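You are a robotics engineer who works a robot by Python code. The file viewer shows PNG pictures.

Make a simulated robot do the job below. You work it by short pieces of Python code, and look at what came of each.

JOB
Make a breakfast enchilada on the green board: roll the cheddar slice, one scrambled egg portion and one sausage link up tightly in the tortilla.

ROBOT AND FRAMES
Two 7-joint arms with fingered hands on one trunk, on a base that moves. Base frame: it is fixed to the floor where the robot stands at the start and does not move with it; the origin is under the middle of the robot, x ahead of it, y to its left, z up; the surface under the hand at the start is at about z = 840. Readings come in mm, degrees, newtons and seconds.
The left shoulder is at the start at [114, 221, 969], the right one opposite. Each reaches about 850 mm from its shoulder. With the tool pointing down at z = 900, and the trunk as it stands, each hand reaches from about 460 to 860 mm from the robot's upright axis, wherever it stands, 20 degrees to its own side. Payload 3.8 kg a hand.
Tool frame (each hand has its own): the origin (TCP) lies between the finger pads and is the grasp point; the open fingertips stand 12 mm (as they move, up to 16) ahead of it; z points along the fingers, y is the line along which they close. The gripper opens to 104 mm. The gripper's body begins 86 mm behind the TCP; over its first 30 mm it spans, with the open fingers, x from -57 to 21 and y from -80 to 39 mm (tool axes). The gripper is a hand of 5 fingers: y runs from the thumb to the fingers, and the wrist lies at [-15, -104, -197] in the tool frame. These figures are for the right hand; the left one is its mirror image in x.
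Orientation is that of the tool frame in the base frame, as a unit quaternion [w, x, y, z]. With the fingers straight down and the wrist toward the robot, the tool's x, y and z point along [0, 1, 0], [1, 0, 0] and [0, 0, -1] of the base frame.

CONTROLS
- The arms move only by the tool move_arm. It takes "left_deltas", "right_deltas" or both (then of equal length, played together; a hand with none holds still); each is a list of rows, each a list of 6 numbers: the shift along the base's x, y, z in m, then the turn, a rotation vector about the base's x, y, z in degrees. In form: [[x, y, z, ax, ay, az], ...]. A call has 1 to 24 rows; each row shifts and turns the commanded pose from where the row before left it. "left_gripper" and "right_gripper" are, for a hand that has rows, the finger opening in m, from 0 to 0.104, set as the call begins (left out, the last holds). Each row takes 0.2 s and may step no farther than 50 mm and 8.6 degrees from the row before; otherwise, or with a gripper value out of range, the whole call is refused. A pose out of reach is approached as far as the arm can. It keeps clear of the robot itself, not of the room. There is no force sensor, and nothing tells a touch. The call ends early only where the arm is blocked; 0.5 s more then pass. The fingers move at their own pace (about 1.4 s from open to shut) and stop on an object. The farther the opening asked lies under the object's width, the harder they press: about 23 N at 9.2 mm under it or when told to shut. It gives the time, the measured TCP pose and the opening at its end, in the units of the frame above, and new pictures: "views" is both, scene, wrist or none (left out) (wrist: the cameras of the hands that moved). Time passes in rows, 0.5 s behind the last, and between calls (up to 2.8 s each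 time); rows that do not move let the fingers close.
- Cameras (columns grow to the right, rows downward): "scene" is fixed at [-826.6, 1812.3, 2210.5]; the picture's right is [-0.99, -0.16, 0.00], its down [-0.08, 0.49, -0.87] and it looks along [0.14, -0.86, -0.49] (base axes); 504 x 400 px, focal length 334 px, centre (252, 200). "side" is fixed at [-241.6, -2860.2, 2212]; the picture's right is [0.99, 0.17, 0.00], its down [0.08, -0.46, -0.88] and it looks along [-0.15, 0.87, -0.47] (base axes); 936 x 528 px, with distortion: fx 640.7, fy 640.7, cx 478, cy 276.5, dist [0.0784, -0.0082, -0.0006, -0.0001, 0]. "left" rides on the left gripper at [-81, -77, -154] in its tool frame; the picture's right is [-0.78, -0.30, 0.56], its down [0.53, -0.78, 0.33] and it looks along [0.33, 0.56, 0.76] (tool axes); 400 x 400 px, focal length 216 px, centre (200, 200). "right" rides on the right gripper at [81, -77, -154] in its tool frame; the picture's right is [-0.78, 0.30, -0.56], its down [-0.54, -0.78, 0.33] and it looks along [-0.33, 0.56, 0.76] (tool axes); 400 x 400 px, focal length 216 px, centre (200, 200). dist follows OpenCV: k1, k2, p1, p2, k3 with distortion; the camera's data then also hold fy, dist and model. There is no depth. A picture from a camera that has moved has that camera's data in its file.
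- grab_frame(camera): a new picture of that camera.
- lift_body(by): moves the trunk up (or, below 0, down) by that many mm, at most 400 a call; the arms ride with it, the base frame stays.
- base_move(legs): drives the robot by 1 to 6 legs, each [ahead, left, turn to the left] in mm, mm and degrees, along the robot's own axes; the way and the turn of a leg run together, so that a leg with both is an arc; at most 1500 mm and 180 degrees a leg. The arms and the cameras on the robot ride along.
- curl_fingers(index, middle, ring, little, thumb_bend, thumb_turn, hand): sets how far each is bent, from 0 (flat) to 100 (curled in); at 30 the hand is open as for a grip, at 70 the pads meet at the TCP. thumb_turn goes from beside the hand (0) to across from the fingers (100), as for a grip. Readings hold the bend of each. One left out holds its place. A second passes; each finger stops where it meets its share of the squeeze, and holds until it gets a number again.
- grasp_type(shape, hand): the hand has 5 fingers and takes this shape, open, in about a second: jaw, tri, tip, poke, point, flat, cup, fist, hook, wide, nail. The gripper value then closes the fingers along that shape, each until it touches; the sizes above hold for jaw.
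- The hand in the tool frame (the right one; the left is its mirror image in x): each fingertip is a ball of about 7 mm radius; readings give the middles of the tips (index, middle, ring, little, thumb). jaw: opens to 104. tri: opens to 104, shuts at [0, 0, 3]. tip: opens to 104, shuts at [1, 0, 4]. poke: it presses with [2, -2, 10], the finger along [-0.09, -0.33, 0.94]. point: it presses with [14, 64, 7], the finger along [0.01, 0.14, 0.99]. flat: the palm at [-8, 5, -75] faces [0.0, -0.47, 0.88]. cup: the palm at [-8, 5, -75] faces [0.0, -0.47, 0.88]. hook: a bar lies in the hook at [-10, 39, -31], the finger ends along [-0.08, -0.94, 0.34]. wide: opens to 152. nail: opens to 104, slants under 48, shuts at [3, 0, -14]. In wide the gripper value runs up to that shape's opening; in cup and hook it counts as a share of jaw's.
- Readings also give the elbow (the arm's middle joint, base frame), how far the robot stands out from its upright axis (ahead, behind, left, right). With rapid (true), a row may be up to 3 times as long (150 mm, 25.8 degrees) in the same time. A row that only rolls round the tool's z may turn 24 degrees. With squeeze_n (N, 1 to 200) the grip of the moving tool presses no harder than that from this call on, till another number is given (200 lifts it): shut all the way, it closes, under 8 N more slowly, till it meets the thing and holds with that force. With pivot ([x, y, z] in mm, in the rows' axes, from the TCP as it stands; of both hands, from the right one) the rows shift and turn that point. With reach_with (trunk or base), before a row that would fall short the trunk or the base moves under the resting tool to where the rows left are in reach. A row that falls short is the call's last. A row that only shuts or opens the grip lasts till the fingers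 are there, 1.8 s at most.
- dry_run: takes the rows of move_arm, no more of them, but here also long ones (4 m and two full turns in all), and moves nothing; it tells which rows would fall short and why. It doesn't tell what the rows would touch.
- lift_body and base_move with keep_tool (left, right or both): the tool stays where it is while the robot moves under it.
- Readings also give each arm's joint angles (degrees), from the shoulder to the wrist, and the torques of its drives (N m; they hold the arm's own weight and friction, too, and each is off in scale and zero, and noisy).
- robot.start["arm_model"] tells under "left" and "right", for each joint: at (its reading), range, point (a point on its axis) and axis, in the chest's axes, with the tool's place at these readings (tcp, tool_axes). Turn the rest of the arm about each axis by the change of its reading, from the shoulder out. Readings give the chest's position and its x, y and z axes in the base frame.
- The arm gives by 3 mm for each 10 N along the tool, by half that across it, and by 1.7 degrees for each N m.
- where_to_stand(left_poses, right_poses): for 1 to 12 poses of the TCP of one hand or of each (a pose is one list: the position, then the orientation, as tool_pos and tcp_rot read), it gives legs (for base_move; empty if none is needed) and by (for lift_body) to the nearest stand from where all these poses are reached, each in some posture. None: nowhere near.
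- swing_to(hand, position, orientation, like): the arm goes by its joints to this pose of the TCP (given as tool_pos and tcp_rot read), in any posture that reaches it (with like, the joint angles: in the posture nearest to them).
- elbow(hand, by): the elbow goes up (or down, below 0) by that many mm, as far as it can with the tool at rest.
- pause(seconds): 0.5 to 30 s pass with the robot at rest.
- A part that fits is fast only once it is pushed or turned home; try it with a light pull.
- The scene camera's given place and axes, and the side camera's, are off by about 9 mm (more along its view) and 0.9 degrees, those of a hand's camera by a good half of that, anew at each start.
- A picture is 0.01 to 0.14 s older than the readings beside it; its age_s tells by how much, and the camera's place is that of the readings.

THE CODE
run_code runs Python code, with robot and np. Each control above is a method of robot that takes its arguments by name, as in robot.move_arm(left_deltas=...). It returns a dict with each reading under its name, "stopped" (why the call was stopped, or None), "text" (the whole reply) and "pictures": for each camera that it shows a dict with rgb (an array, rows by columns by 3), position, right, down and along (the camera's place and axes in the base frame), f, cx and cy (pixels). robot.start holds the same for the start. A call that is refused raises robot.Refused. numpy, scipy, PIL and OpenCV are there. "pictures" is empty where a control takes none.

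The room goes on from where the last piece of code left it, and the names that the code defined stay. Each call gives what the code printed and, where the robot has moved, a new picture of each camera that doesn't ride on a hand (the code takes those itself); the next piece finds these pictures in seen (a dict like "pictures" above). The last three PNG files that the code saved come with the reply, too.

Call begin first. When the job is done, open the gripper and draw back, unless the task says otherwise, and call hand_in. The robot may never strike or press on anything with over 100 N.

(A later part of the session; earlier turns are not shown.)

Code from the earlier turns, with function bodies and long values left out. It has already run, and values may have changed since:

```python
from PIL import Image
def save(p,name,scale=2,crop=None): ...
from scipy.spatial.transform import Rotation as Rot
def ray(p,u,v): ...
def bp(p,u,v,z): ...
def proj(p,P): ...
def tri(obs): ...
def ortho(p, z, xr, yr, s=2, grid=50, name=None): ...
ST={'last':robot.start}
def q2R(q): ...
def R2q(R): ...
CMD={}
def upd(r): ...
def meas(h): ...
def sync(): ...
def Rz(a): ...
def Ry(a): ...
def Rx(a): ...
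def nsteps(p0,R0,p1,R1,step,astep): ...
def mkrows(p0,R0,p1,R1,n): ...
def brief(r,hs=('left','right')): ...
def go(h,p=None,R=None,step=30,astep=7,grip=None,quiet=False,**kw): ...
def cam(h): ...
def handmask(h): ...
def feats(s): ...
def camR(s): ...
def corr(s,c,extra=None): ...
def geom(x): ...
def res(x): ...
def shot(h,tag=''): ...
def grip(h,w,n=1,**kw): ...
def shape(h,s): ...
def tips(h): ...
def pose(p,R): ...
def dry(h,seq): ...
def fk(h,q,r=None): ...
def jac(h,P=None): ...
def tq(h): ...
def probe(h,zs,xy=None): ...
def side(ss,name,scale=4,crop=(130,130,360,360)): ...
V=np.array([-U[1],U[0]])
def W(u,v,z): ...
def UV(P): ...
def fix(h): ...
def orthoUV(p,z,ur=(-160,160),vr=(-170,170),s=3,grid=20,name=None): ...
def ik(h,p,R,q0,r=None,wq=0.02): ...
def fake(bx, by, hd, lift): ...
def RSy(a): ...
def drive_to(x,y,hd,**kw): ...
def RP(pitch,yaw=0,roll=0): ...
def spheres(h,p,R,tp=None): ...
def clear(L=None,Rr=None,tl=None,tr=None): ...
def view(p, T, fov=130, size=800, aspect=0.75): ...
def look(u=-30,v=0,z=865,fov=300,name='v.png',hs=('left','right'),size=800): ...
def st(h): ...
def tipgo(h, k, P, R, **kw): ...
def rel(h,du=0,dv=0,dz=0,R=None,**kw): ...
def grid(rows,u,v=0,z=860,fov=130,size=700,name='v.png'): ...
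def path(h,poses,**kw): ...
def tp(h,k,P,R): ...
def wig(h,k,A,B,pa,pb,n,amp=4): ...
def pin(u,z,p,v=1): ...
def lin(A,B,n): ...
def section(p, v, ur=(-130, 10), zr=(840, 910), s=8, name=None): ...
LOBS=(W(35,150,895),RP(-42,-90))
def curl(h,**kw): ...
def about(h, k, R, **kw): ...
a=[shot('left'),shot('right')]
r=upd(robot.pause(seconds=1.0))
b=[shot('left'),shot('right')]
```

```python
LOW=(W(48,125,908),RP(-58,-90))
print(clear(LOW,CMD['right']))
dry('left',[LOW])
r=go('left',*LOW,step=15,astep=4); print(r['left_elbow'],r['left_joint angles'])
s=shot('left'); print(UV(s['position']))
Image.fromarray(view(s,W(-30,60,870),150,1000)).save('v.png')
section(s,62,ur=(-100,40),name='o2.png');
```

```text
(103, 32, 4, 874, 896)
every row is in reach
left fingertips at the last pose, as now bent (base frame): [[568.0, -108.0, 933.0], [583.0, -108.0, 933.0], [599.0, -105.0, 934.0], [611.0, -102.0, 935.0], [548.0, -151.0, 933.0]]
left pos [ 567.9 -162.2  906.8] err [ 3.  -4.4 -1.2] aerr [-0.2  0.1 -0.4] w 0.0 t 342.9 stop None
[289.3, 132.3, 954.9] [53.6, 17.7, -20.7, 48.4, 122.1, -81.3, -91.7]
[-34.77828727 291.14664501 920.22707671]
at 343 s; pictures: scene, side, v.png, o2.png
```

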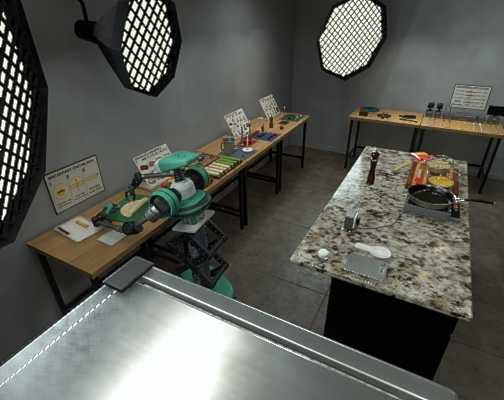

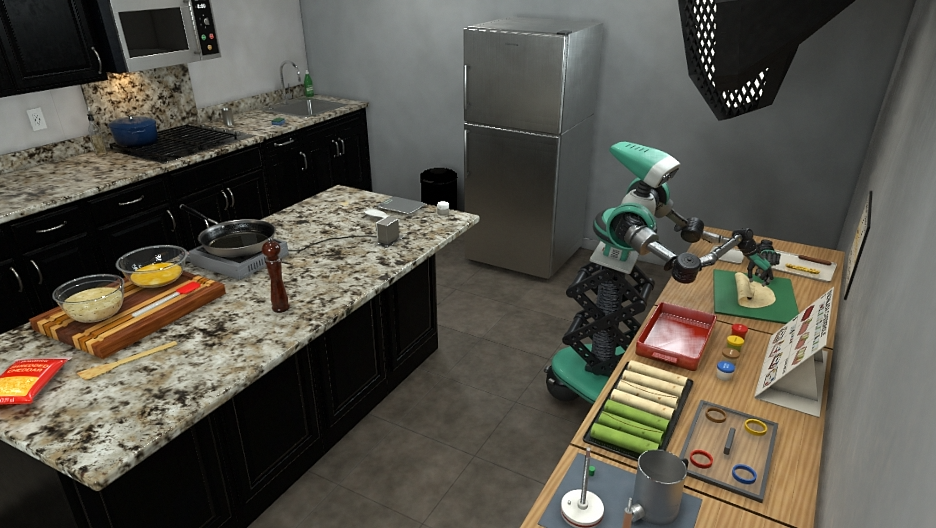

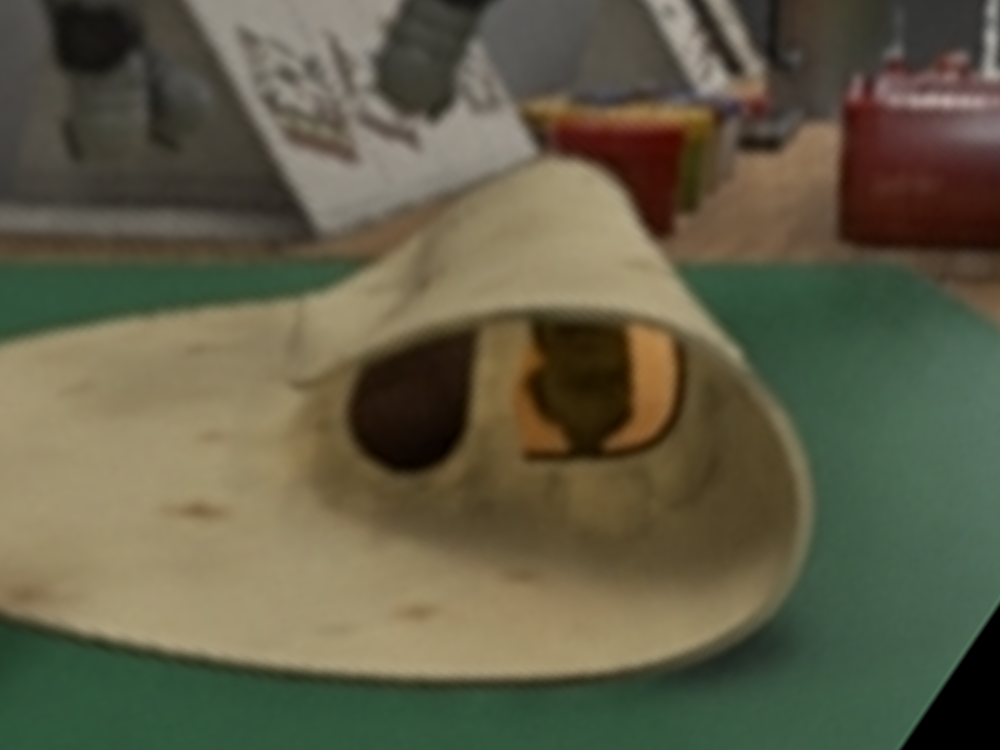

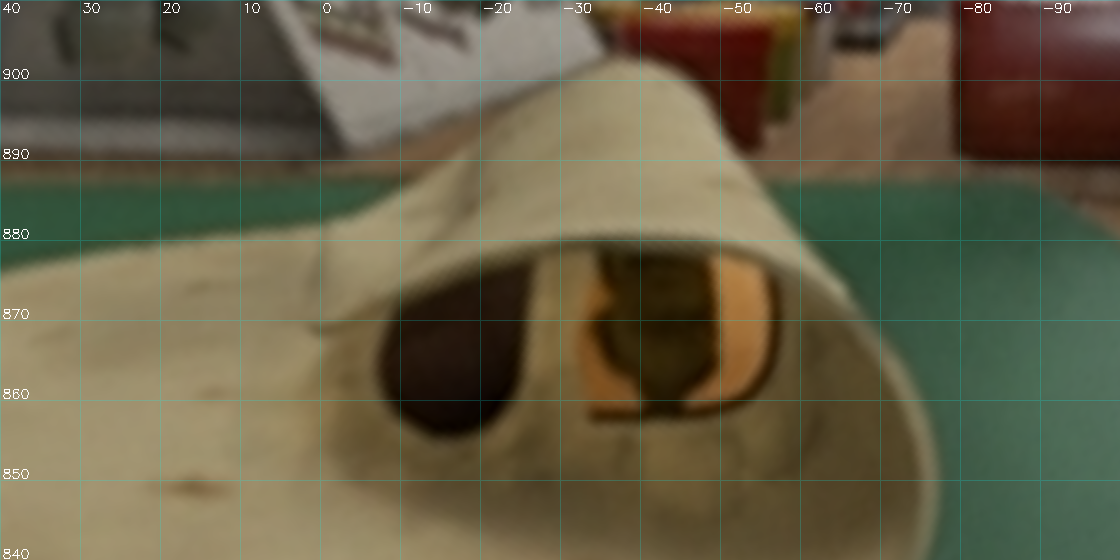

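```python
rel('right',dz=15,quiet=True)
shape('right','jaw'); grip('right',70,squeeze_n=4)
def two(T,F,v=8,roll=0):
    # pose and opening that put the thumb centre at T=(u,z) and the finger centres at F=(u,z)
    T=np.array(T,float);F=np.array(F,float); d=F-T; Ld=np.linalg.norm(d)
    pit=np.degrees(np.arctan2(-d[1],d[0])-np.arcsin(1.3/Ld)); R=RP(pit,0,roll); m=(T+F)/2
    return W(m[0],v,m[1])-R.apply([0,0,3.4]),R,Ld-14.5,pit
p,R,w,pit=two((-73,870),(12,884)); print(w,pit)
go('right',p+[0,0,35],R); fix('right')
go('right',p+[0,0,10],R,step=8); fix('right')
go('right',p,R,step=4); st('right')
ss=look(u=-25,z=870,fov=170)
```

```text
71.64522621712709 -10.217650968000623
right pos [ 469.1 -263.7  916.2] err [-3.   0.6  0.9] aerr [-0.2  0.1 -0.2] w 69.5 t 346.8 stop None
right pos [ 474.4 -263.3  888.1] err [ 2.3  1.  -2.2] aerr [-0.2  0.3 -0.2] w 69.5 t 348.1 stop None
right pos [ 472.  -265.2  882.5] err [-0.1 -0.9  2.2] aerr [ 0.5 -0.1  0.4] w 69.5 t 349.0 stop None
right tcp [-31.1   7.1 882.5] err [ 0.  -0.9  2.2] w 69.5 tips [[10.8, 13.4, 886.1], [11.2, -4.1, 886.7], [11.1, -21.3, 889.5], [-73.1, 7.1, 871.8]] tq [13.08, 0.67, 7.85, 2.5, -0.84, 0.37, -0.02] elb [ 140. -531. 1031.]
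at 349 s; pictures: scene, side, v.png
```

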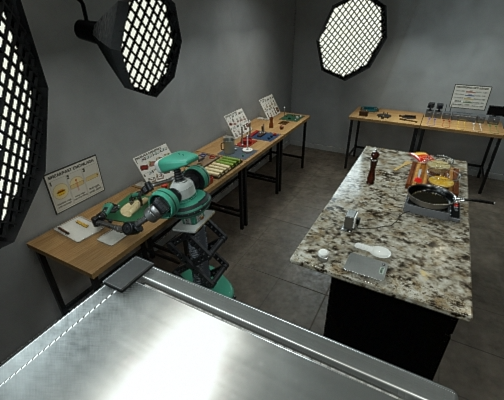

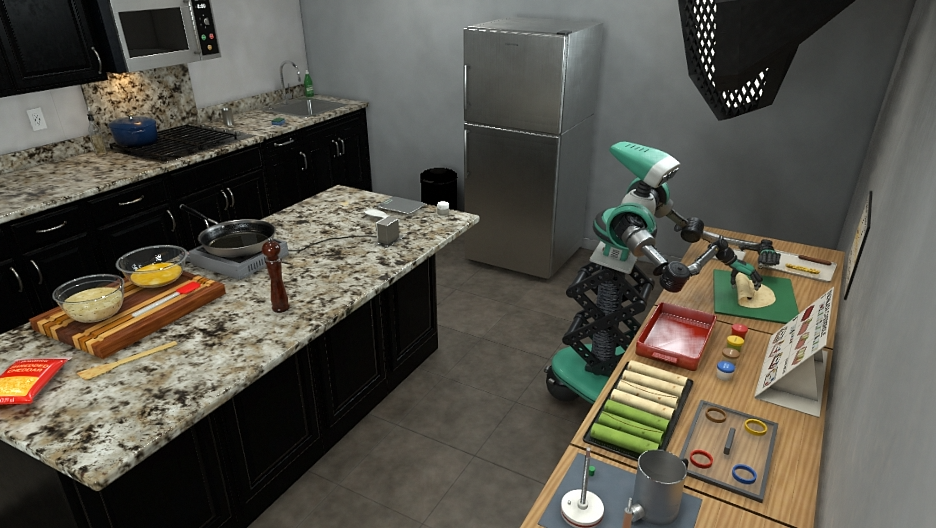

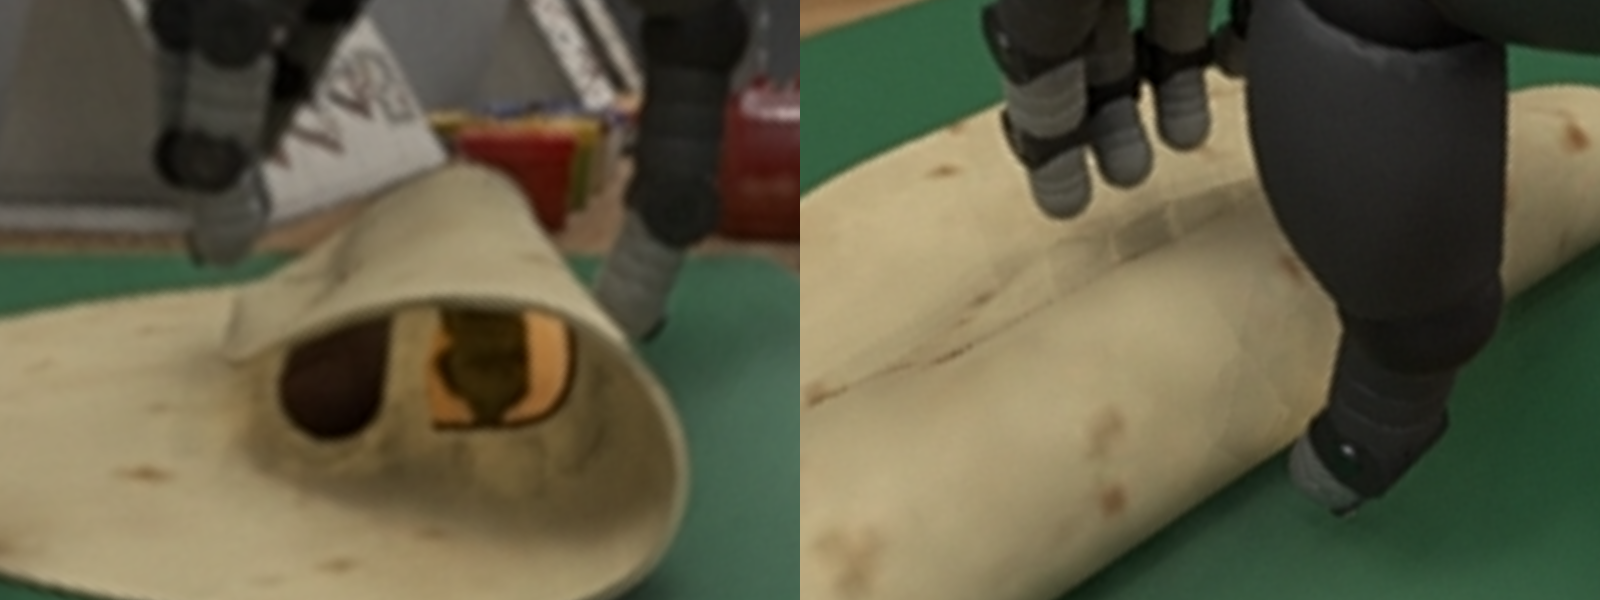

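```python
CMD['right']=(CMD['right'][0]+[0,0,1.2],CMD['right'][1])
def two_go(T,F,setw=True,v=8,step=2,astep=2,**kw):
    p,R,w,pit=two(T,F,v)
    r=go('right',p,R,step=step,astep=astep,quiet=True,grip=w if setw else None,**kw); st('right'); return r
rows=[]
two_go((-73,870),(10,873),setw=False)
rows.append([shot('left'),shot('right')])
two_go((-71,870),(6,865.5))
rows.append([shot('left'),shot('right')])
grid(rows,-25,z=870,fov=160)
```

```text
right tcp [-32.5   7.8 876.3] err [-0.8 -0.2  1.4] w 69.5 tips [[9.5, 14.2, 874.7], [10.0, -3.3, 875.4], [10.3, -20.5, 878.3], [-75.4, 7.7, 870.8]] tq [14.16, 0.13, 8.24, 2.6, -0.64, 0.25, -0.04] elb [ 145. -523. 1033.]
right tcp [-33.4   8.  872. ] err [-1.1 -0.   0.9] w 61.0 tips [[5.6, 14.5, 866.6], [5.7, -2.4, 866.2], [3.6, -18.2, 869.1], [-68.9, 7.7, 870.2]] tq [14.07, 0.45, 7.72, 2.89, -0.65, 0.23, 0.04] elb [ 155. -514. 1040.]
at 351 s; pictures: scene, side, v.png
```

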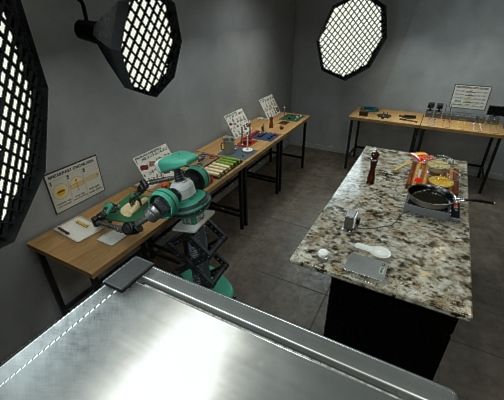

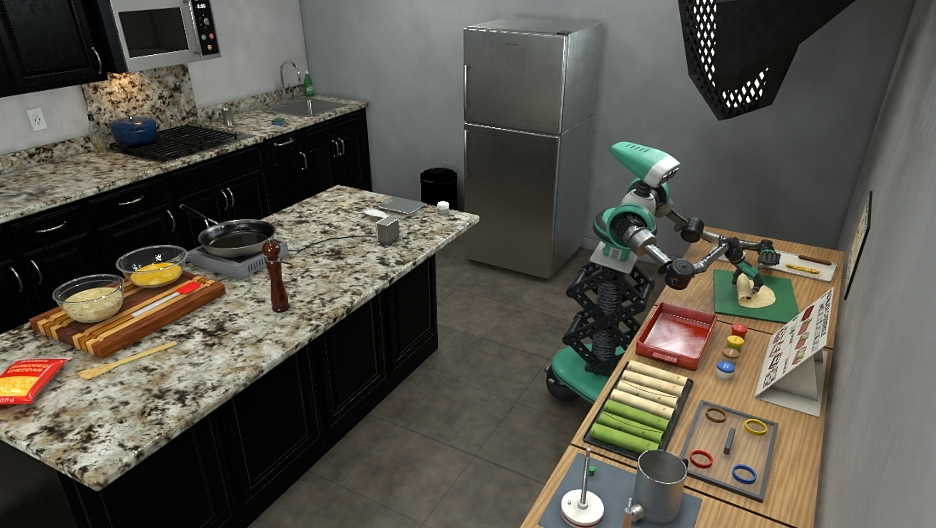

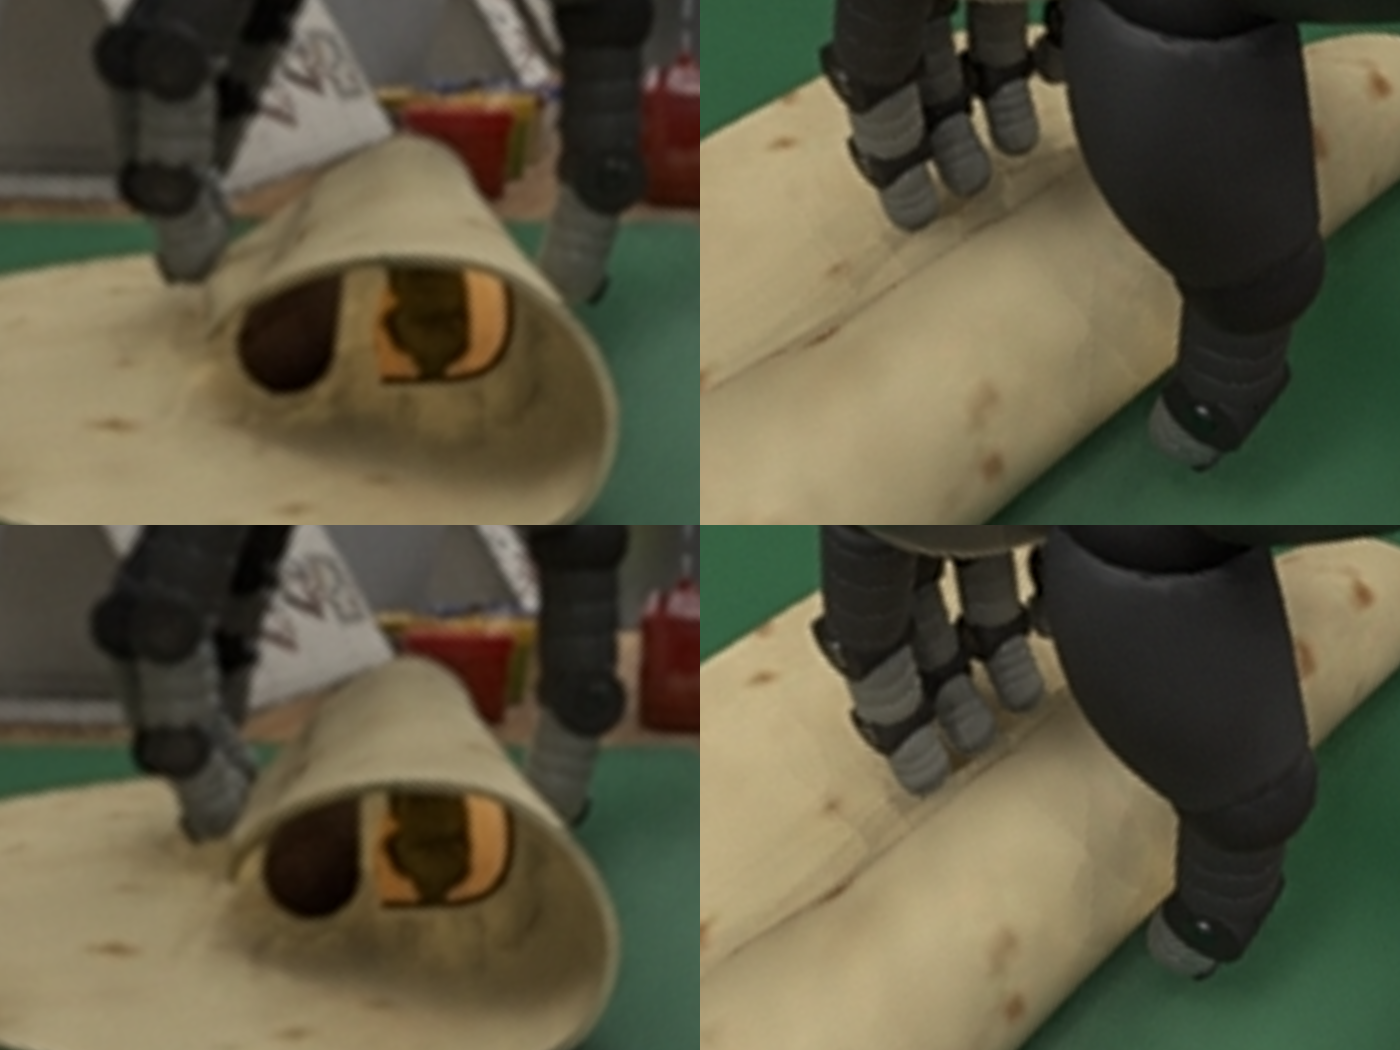

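```python
rows=[]
two_go((-71,870),(0,862.5))
rows.append([shot('left'),shot('right')])
two_go((-70,870),(-7,862.3)); grip('right',48,n=2); st('right')
rows.append([shot('left'),shot('right')])
grid(rows,-30,z=870,fov=160)
```

```text
right tcp [-36.    6.6 869.6] err [-0.8 -1.4 -0. ] w 55.8 tips [[-0.7, 13.3, 862.5], [-0.7, -4.4, 861.9], [-0.7, -21.8, 865.1], [-70.9, 6.9, 868.8]] tq [13.92, 0.0, 7.58, 2.56, -0.43, 0.25, -0.01] elb [ 157. -514. 1038.]
right tcp [-40.3   8.7 869. ] err [-2.1  0.7 -0.5] w 48.3 tips [[-8.4, 15.2, 861.9], [-7.5, -2.4, 862.0], [-10.8, -19.0, 864.9], [-71.2, 8.7, 868.7]] tq [13.49, -0.6, 7.41, 2.34, -0.28, 0.19, -0.01] elb [ 160. -515. 1040.]
right tcp [-40.3   8.8 868.8] err [-2.1  0.8 -0.7] w 49.1 tips [[-8.5, 15.3, 861.6], [-8.4, -1.8, 862.0], [-8.5, -17.6, 863.4], [-72.9, 8.4, 868.4]] tq [13.91, -0.2, 7.67, 2.48, -0.45, 0.16, 0.0] elb [ 160. -515. 1040.]
at 354 s; pictures: scene, side, v.png
```

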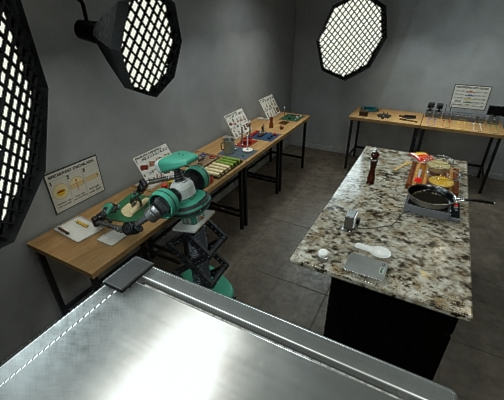

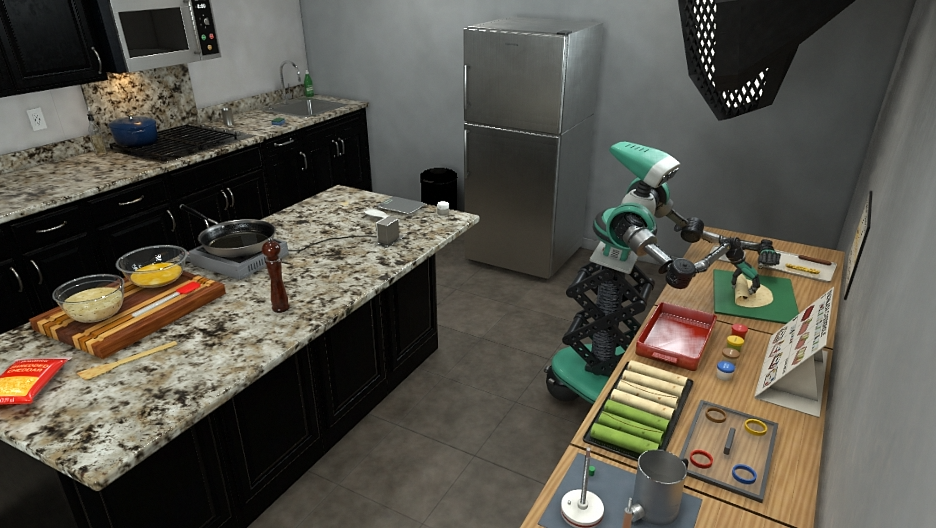

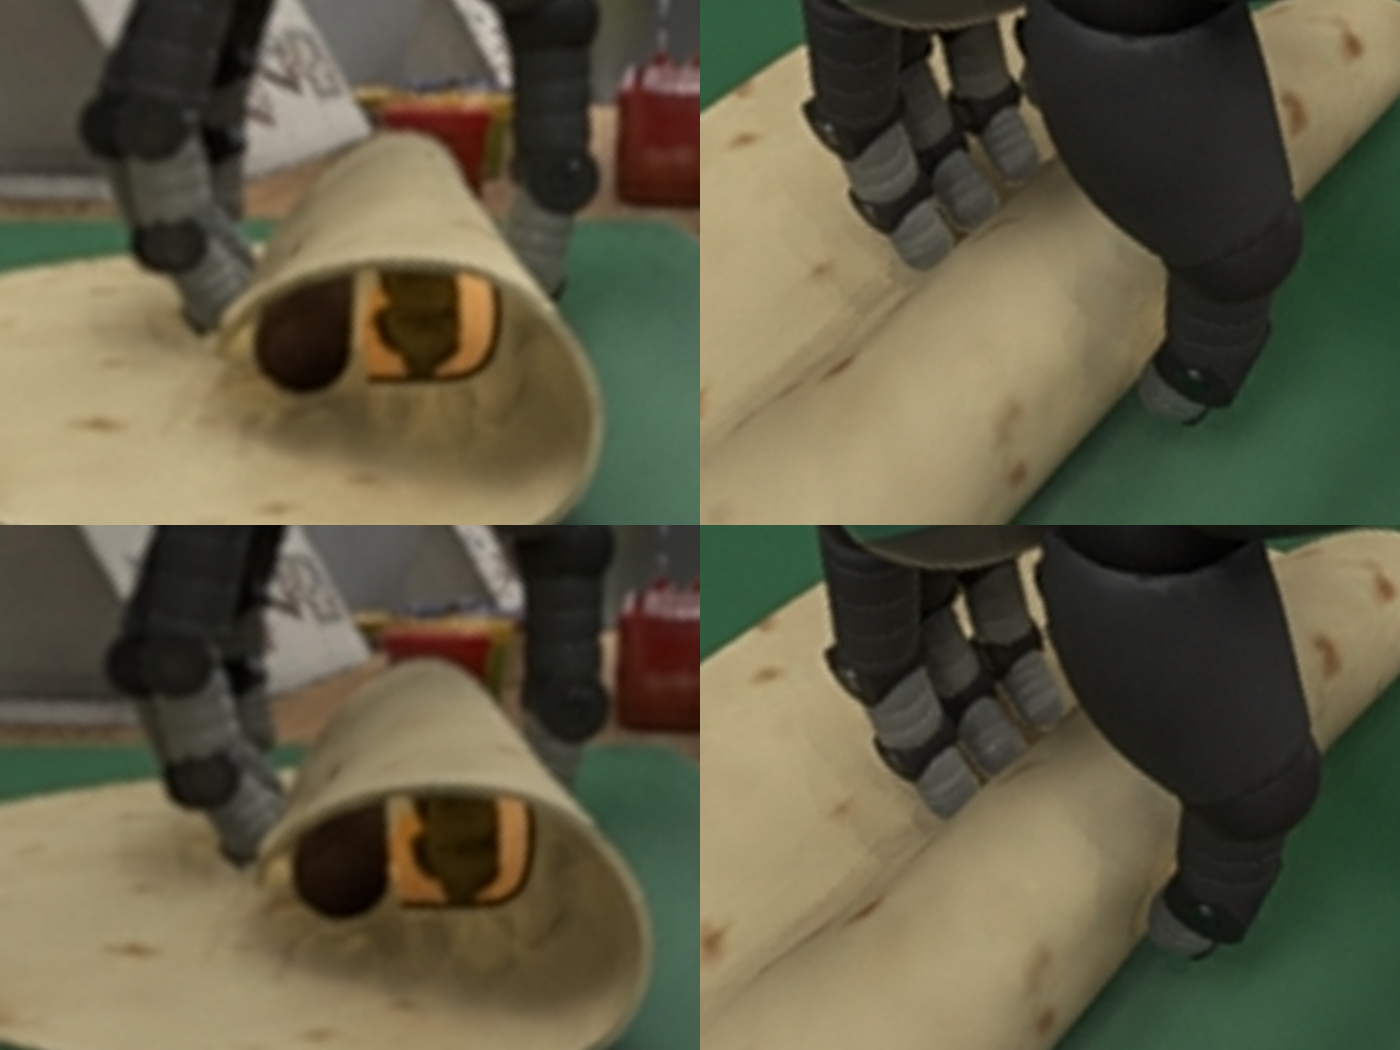

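```python
rows=[]
grip('right',36,n=6,squeeze_n=4); st('right')
rows.append([shot('left'),shot('right')])
grid(rows,-38,z=870,fov=150,size=800)
section(rows[0][0],62,ur=(-100,40),name='o2.png');
```

```text
right tcp [-40.4   8.7 868.9] err [-2.2  0.7 -0.6] w 44.3 tips [[-12.5, 14.4, 861.6], [-13.3, -1.5, 862.4], [-14.7, -19.5, 865.6], [-73.0, 8.4, 868.5]] tq [14.26, -0.14, 7.9, 2.14, -0.44, 0.22, 0.0] elb [ 160. -515. 1040.]
at 356 s; pictures: scene, side, v.png, o2.png
```

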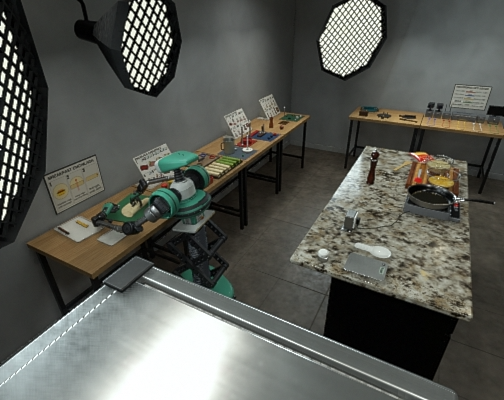

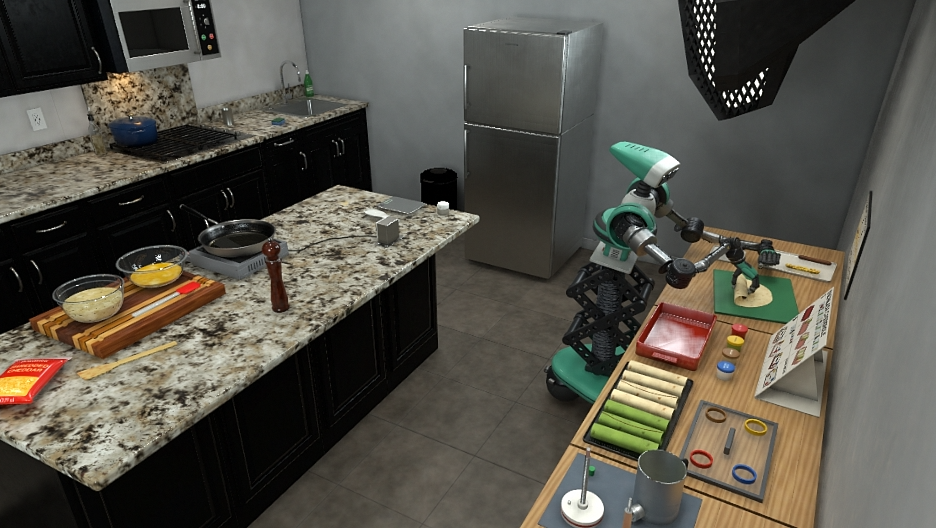

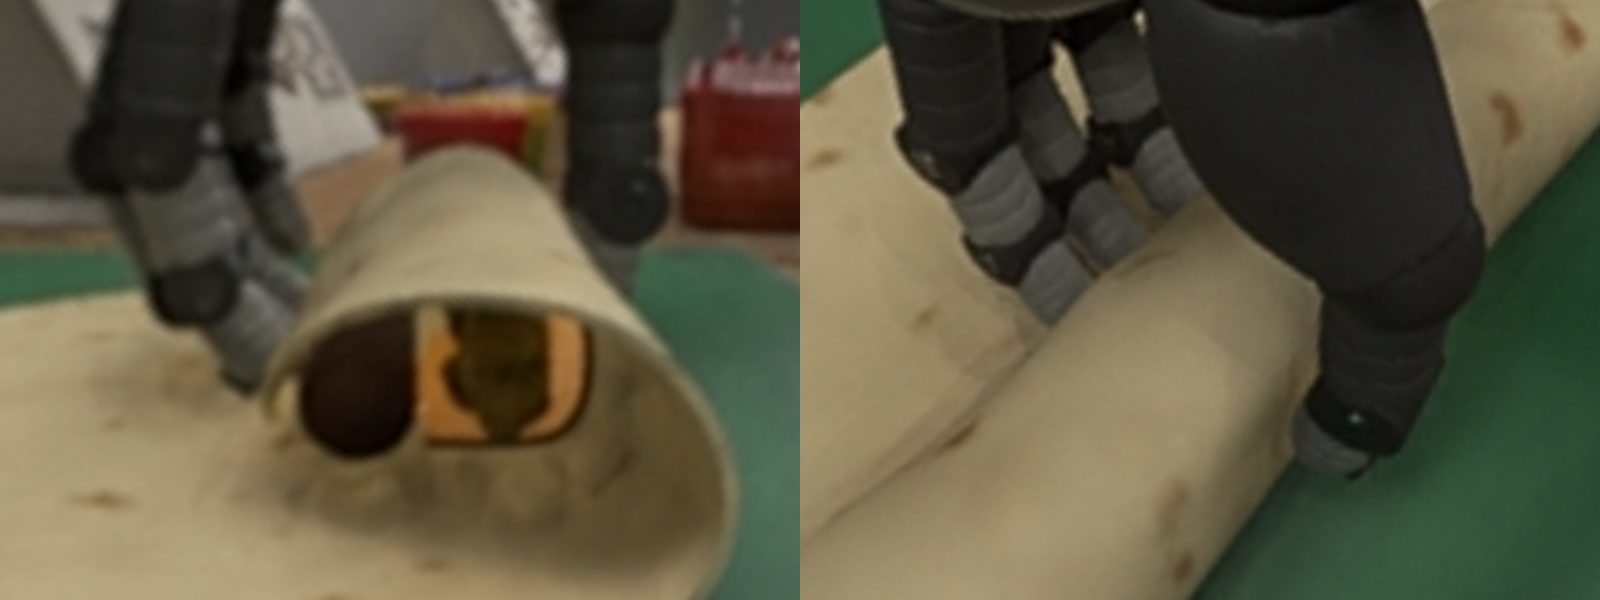

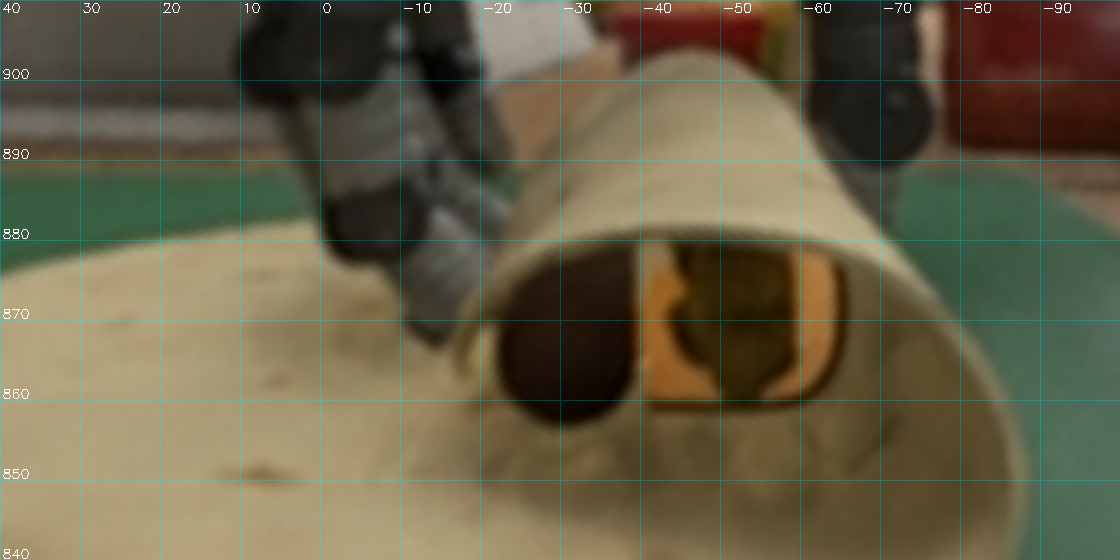

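```python
grip('right',58,n=2)
rel('right',dz=12,step=4,quiet=True)
a=[shot('left'),shot('right')]
fix('right')
def thumbpose(T,pit,w,v=8):
    R=RP(pit); return W(T[0],v,T[1])-R.apply([0,-(w/2+7.3),2.7]),R
p,R=thumbpose((-84,878),-20,58); go('right',p,R,step=5,astep=4,quiet=True)
p,R=thumbpose((-84,870),-40,58); print(clear(CMD['left'],(p,R))); go('right',p,R,step=5,astep=4,quiet=True); st('right'); fix('right')
p,R=thumbpose((-79,862.5),-40,49); go('right',p,R,step=2,astep=4,quiet=True,grip=49); st('right')
b=[shot('left'),shot('right')]
grid([a,b],-45,z=872,fov=160)
```

```text
(111, 32, 0, 874, 858)
right tcp [-57.6  11.  893.6] err [ 0.4  3.  -1.8] w 58.1 tips [[-27.6, 16.8, 913.9], [-27.4, -0.4, 914.0], [-30.0, -17.6, 916.8], [-83.9, 11.6, 867.4]] tq [10.37, 1.08, 6.87, 3.54, -1.1, 0.03, 0.01] elb [  98. -544. 1003.]
right tcp [-55.4   7.9 885.8] err [ 1.  -0.1  0.8] w 48.6 tips [[-28.7, 14.3, 903.4], [-29.4, -2.8, 903.3], [-31.2, -20.6, 907.1], [-79.0, 6.8, 861.9]] tq [10.58, 0.28, 6.45, 3.76, -1.13, -0.05, 0.02] elb [  97. -545. 1004.]
at 362 s; pictures: scene, side, v.png
```

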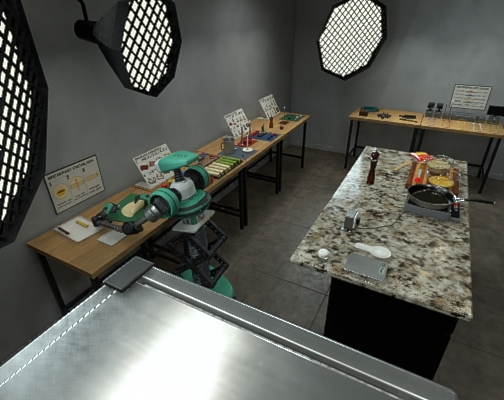

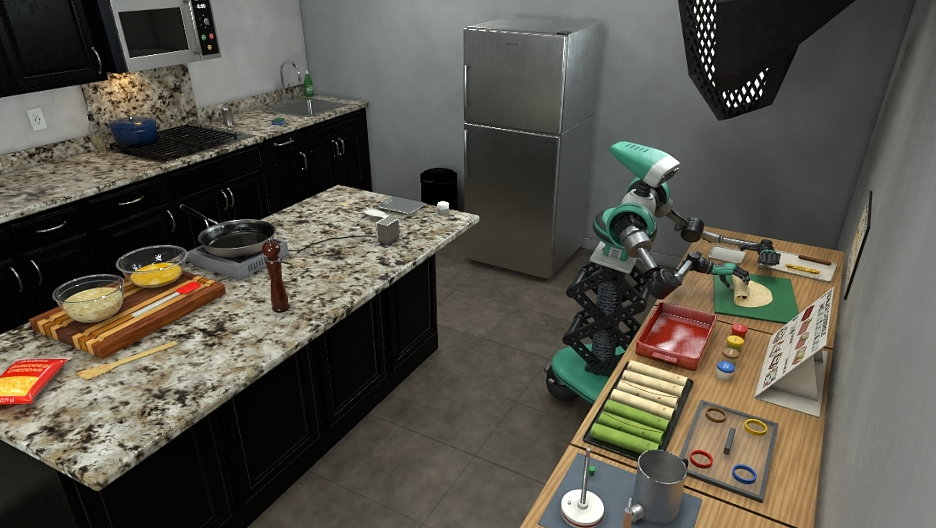

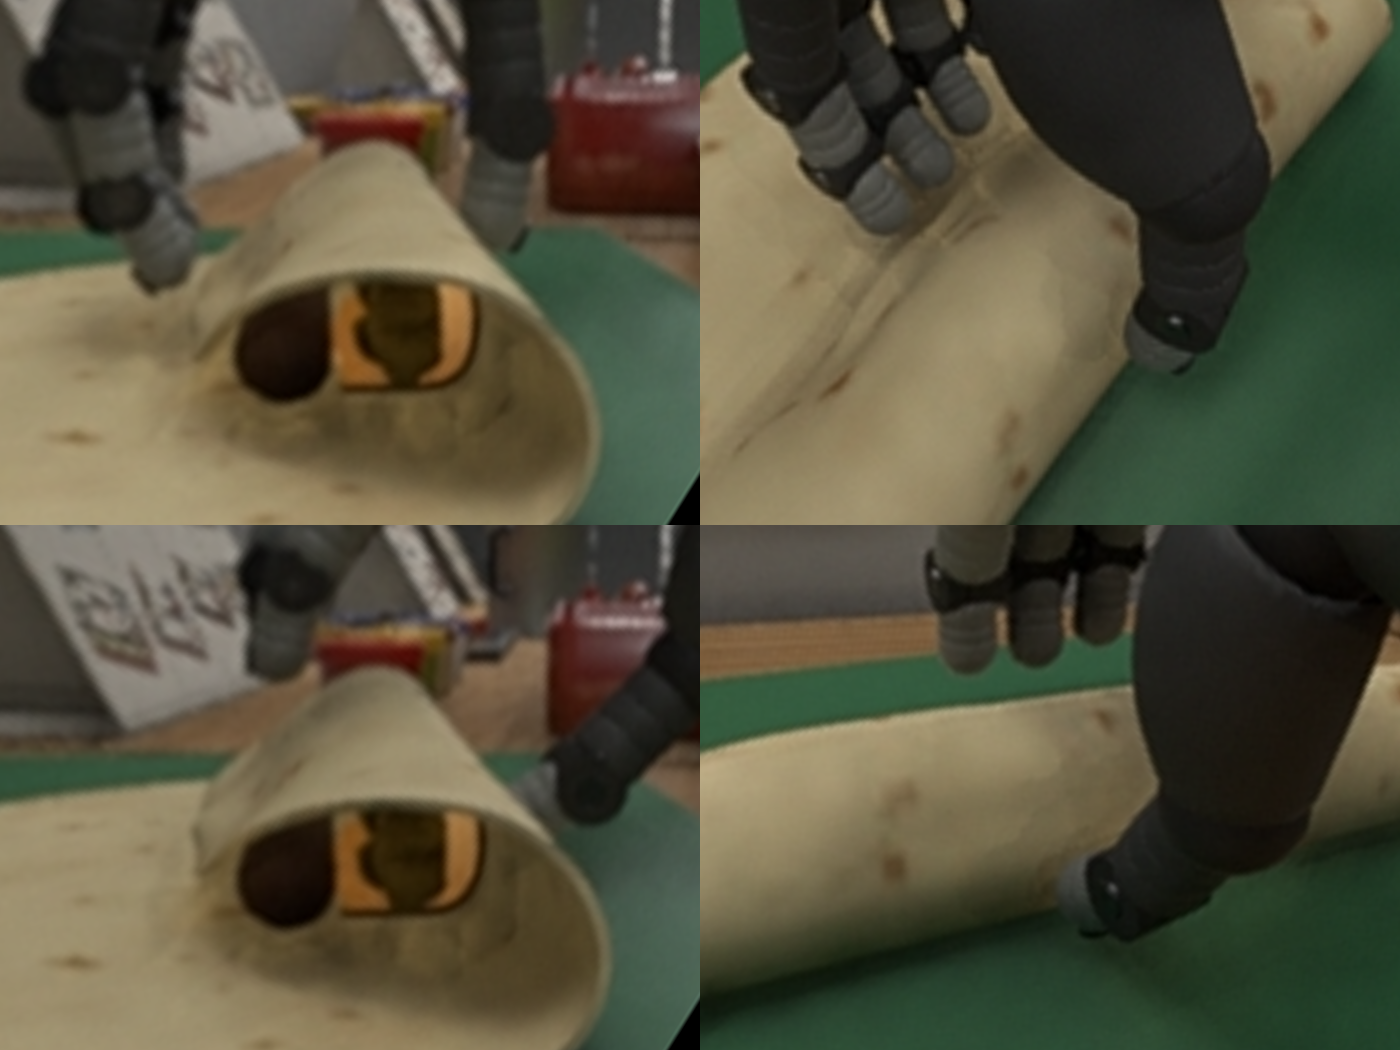

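```python
p,R,w,pit=two((-78,860.8),(-26,895)); print(w,pit)
go('right',p,R,step=2,astep=2,quiet=True); st('right')
grip('right',25,n=7,squeeze_n=4.5); st('right')
b=[shot('left'),shot('right')]
grid([b],-45,z=872,fov=150,size=800)
```

```text
47.73857324842853 -34.529456948486974
right tcp [-54.7   6.3 881.5] err [-0.7 -1.7  0.8] w 48.5 tips [[-26.4, 12.7, 896.5], [-27.2, -4.4, 896.5], [-28.6, -22.2, 900.4], [-78.7, 6.4, 860.4]] tq [10.63, 0.39, 6.38, 3.12, -0.83, 0.01, -0.03] elb [ 100. -544. 1005.]
right tcp [-54.8   6.5 881.3] err [-0.9 -1.5  0.6] w 30.6 tips [[-34.6, 12.9, 890.6], [-34.1, -3.6, 889.4], [-37.4, -21.1, 891.9], [-72.0, 6.6, 865.2]] tq [10.58, 1.26, 6.46, 3.26, -0.89, 0.06, 0.0] elb [ 100. -544. 1005.]
at 366 s; pictures: scene, side, v.png
```

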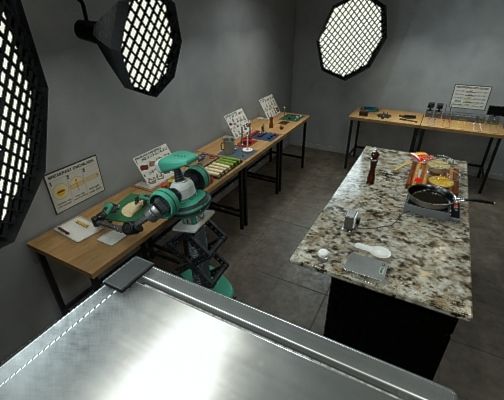

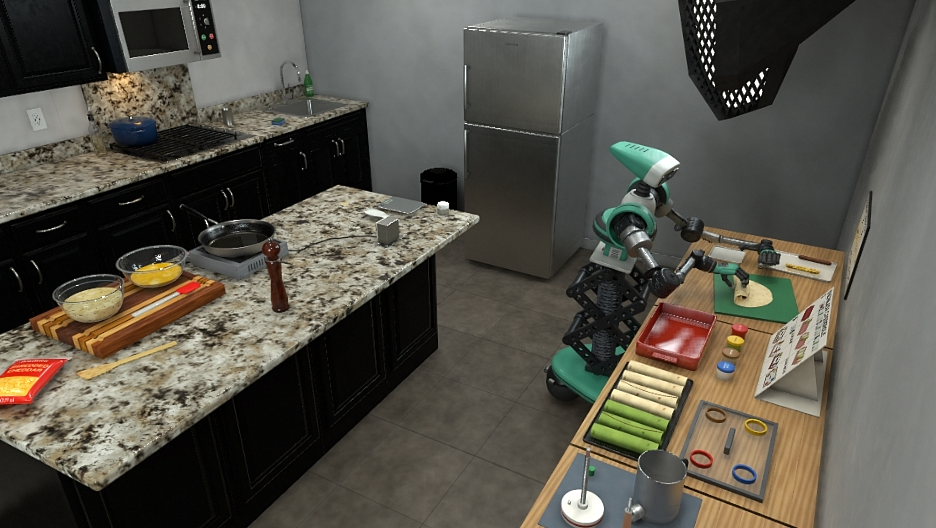

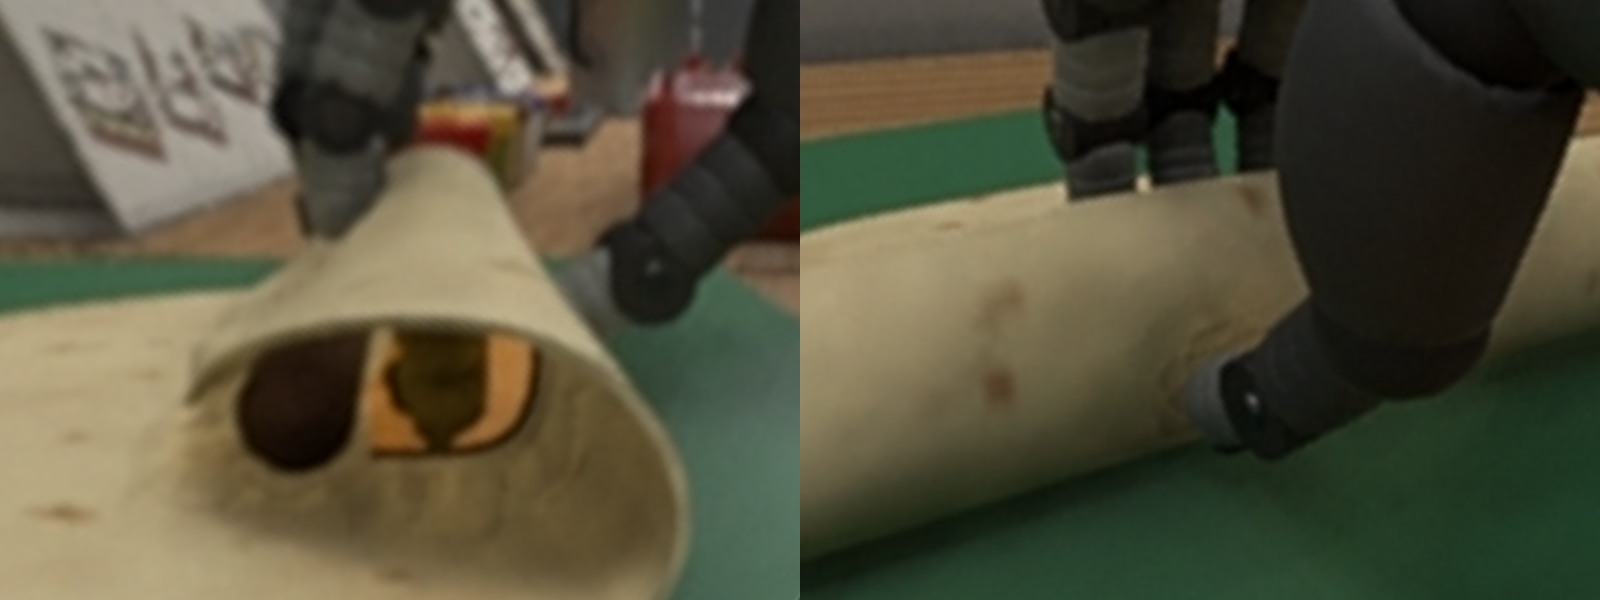

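```python
def rollrows(S0,S1,th,n,h='right'):
    p0,R0=CMD[h]; ax=np.r_[V,0]; A=W(S0[0],0,S0[1]); B=W(S1[0],0,S1[1]); ps=[]
    for i in range(1,n+1):
        t=i/n; Q=Rot.from_rotvec(ax*np.radians(th*t)); ps.append((A+(B-A)*t+Q.apply(p0-A),Q*R0))
    return ps
rows=[]
path('right',rollrows((-27,865),(-30,865),22,8)); st('right'); rows.append([shot('left'),shot('right')])
path('right',rollrows((-30,865),(-35,865),23,8)); st('right'); rows.append([shot('left'),shot('right')])
grid(rows,-38,z=872,fov=160)
```

```text
right tcp [-48.1   7.1 889.8] err [ 1.  -0.9  0.2] w 24.9 tips [[-27.9, 13.5, 890.0], [-29.4, -3.9, 890.0], [-32.0, -19.8, 893.0], [-67.4, 8.6, 882.0]] tq [13.05, 0.06, 8.15, 2.7, -0.95, 0.2, 0.04] elb [ 131. -539. 1037.]
right tcp [-42.9   7.6 895. ] err [-0.  -0.4 -0.1] w 23.6 tips [[-25.6, 13.1, 887.3], [-26.1, -3.0, 888.4], [-29.5, -19.4, 892.2], [-61.7, 7.8, 895.7]] tq [15.04, -0.02, 7.6, 2.45, -0.59, 0.29, 0.04] elb [ 172. -510. 1056.]
at 371 s; pictures: scene, side, v.png
```

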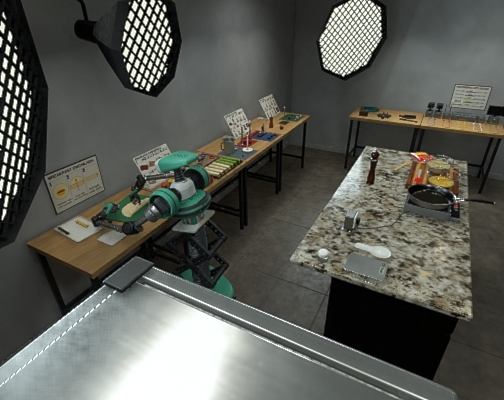

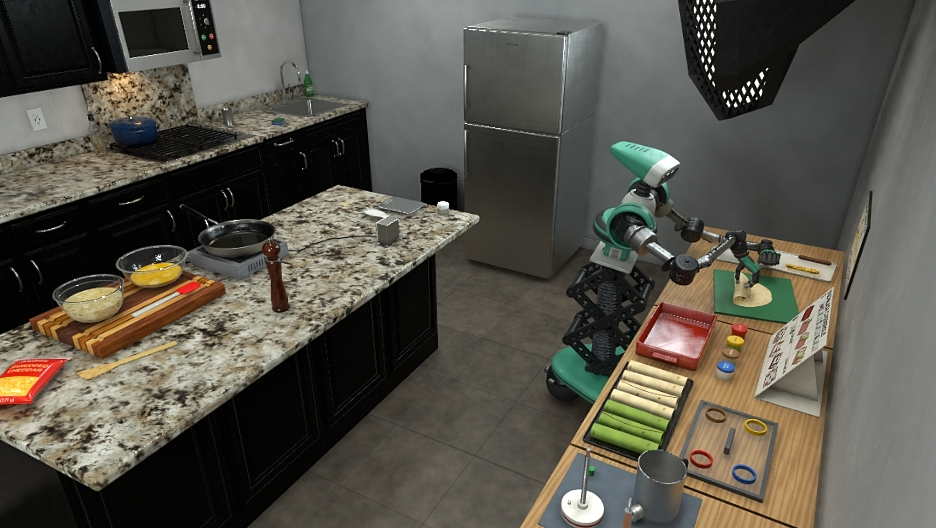

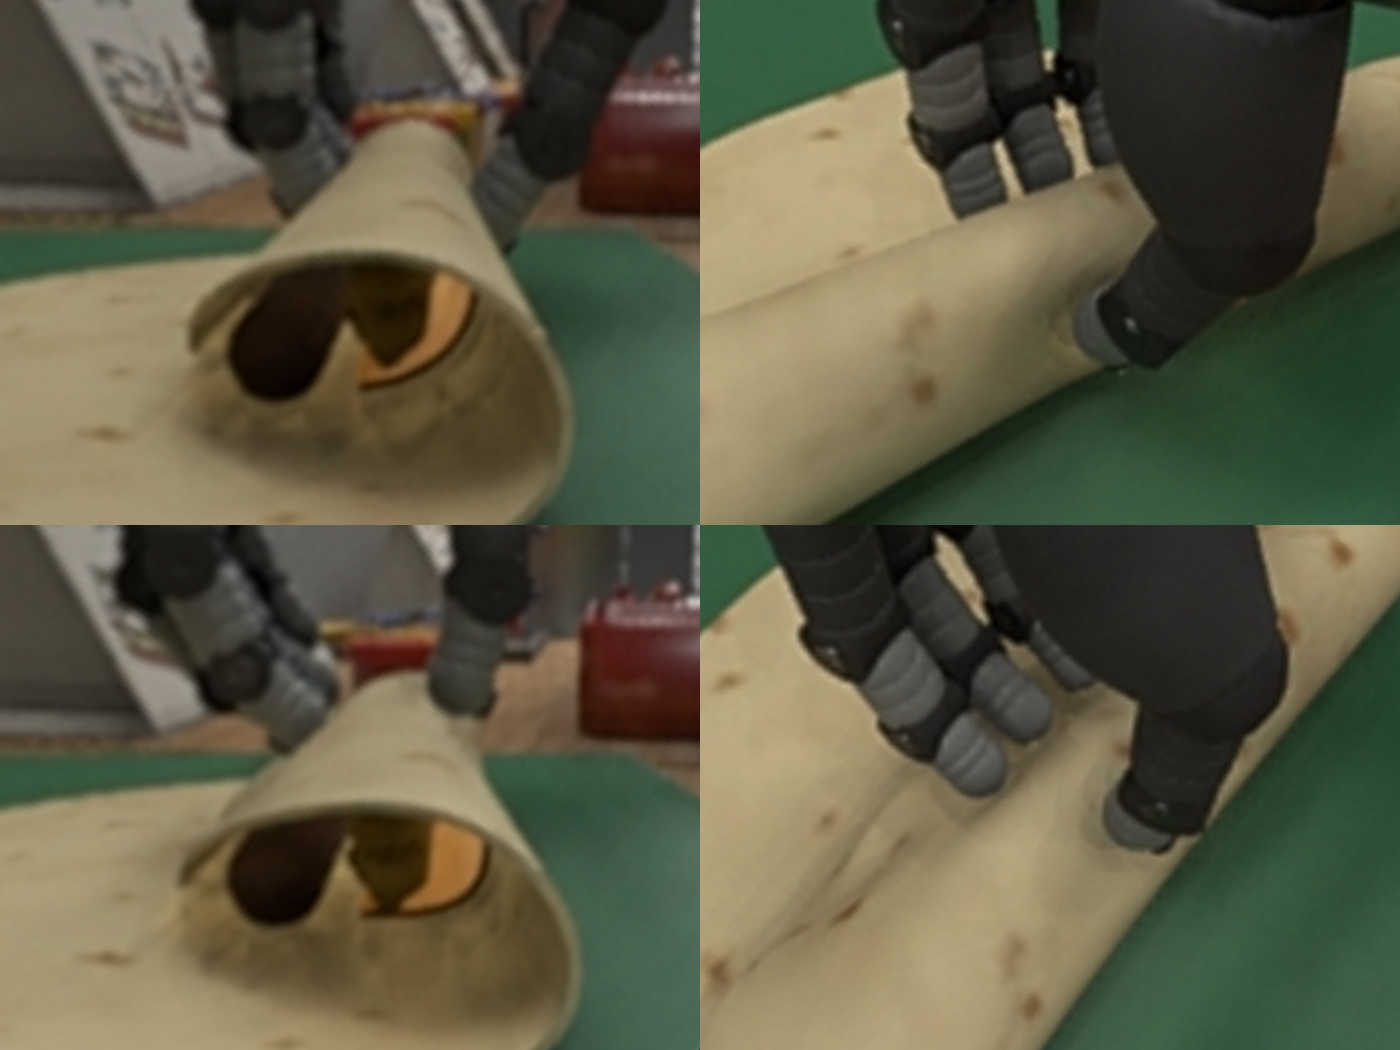

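```python
grip('right',62,n=2)
rel('right',dz=25,step=6,quiet=True)
go('right',W(-10,-45,935),RP(5),quiet=True); fix('right')
a=[shot('left'),shot('right')]
orthoUV(a[1],872,ur=(-120,110),name='o.png');
section(a[0],62,ur=(-100,40),name='o2.png');
```

```text
at 374 s; pictures: scene, side, o.png, o2.png
```

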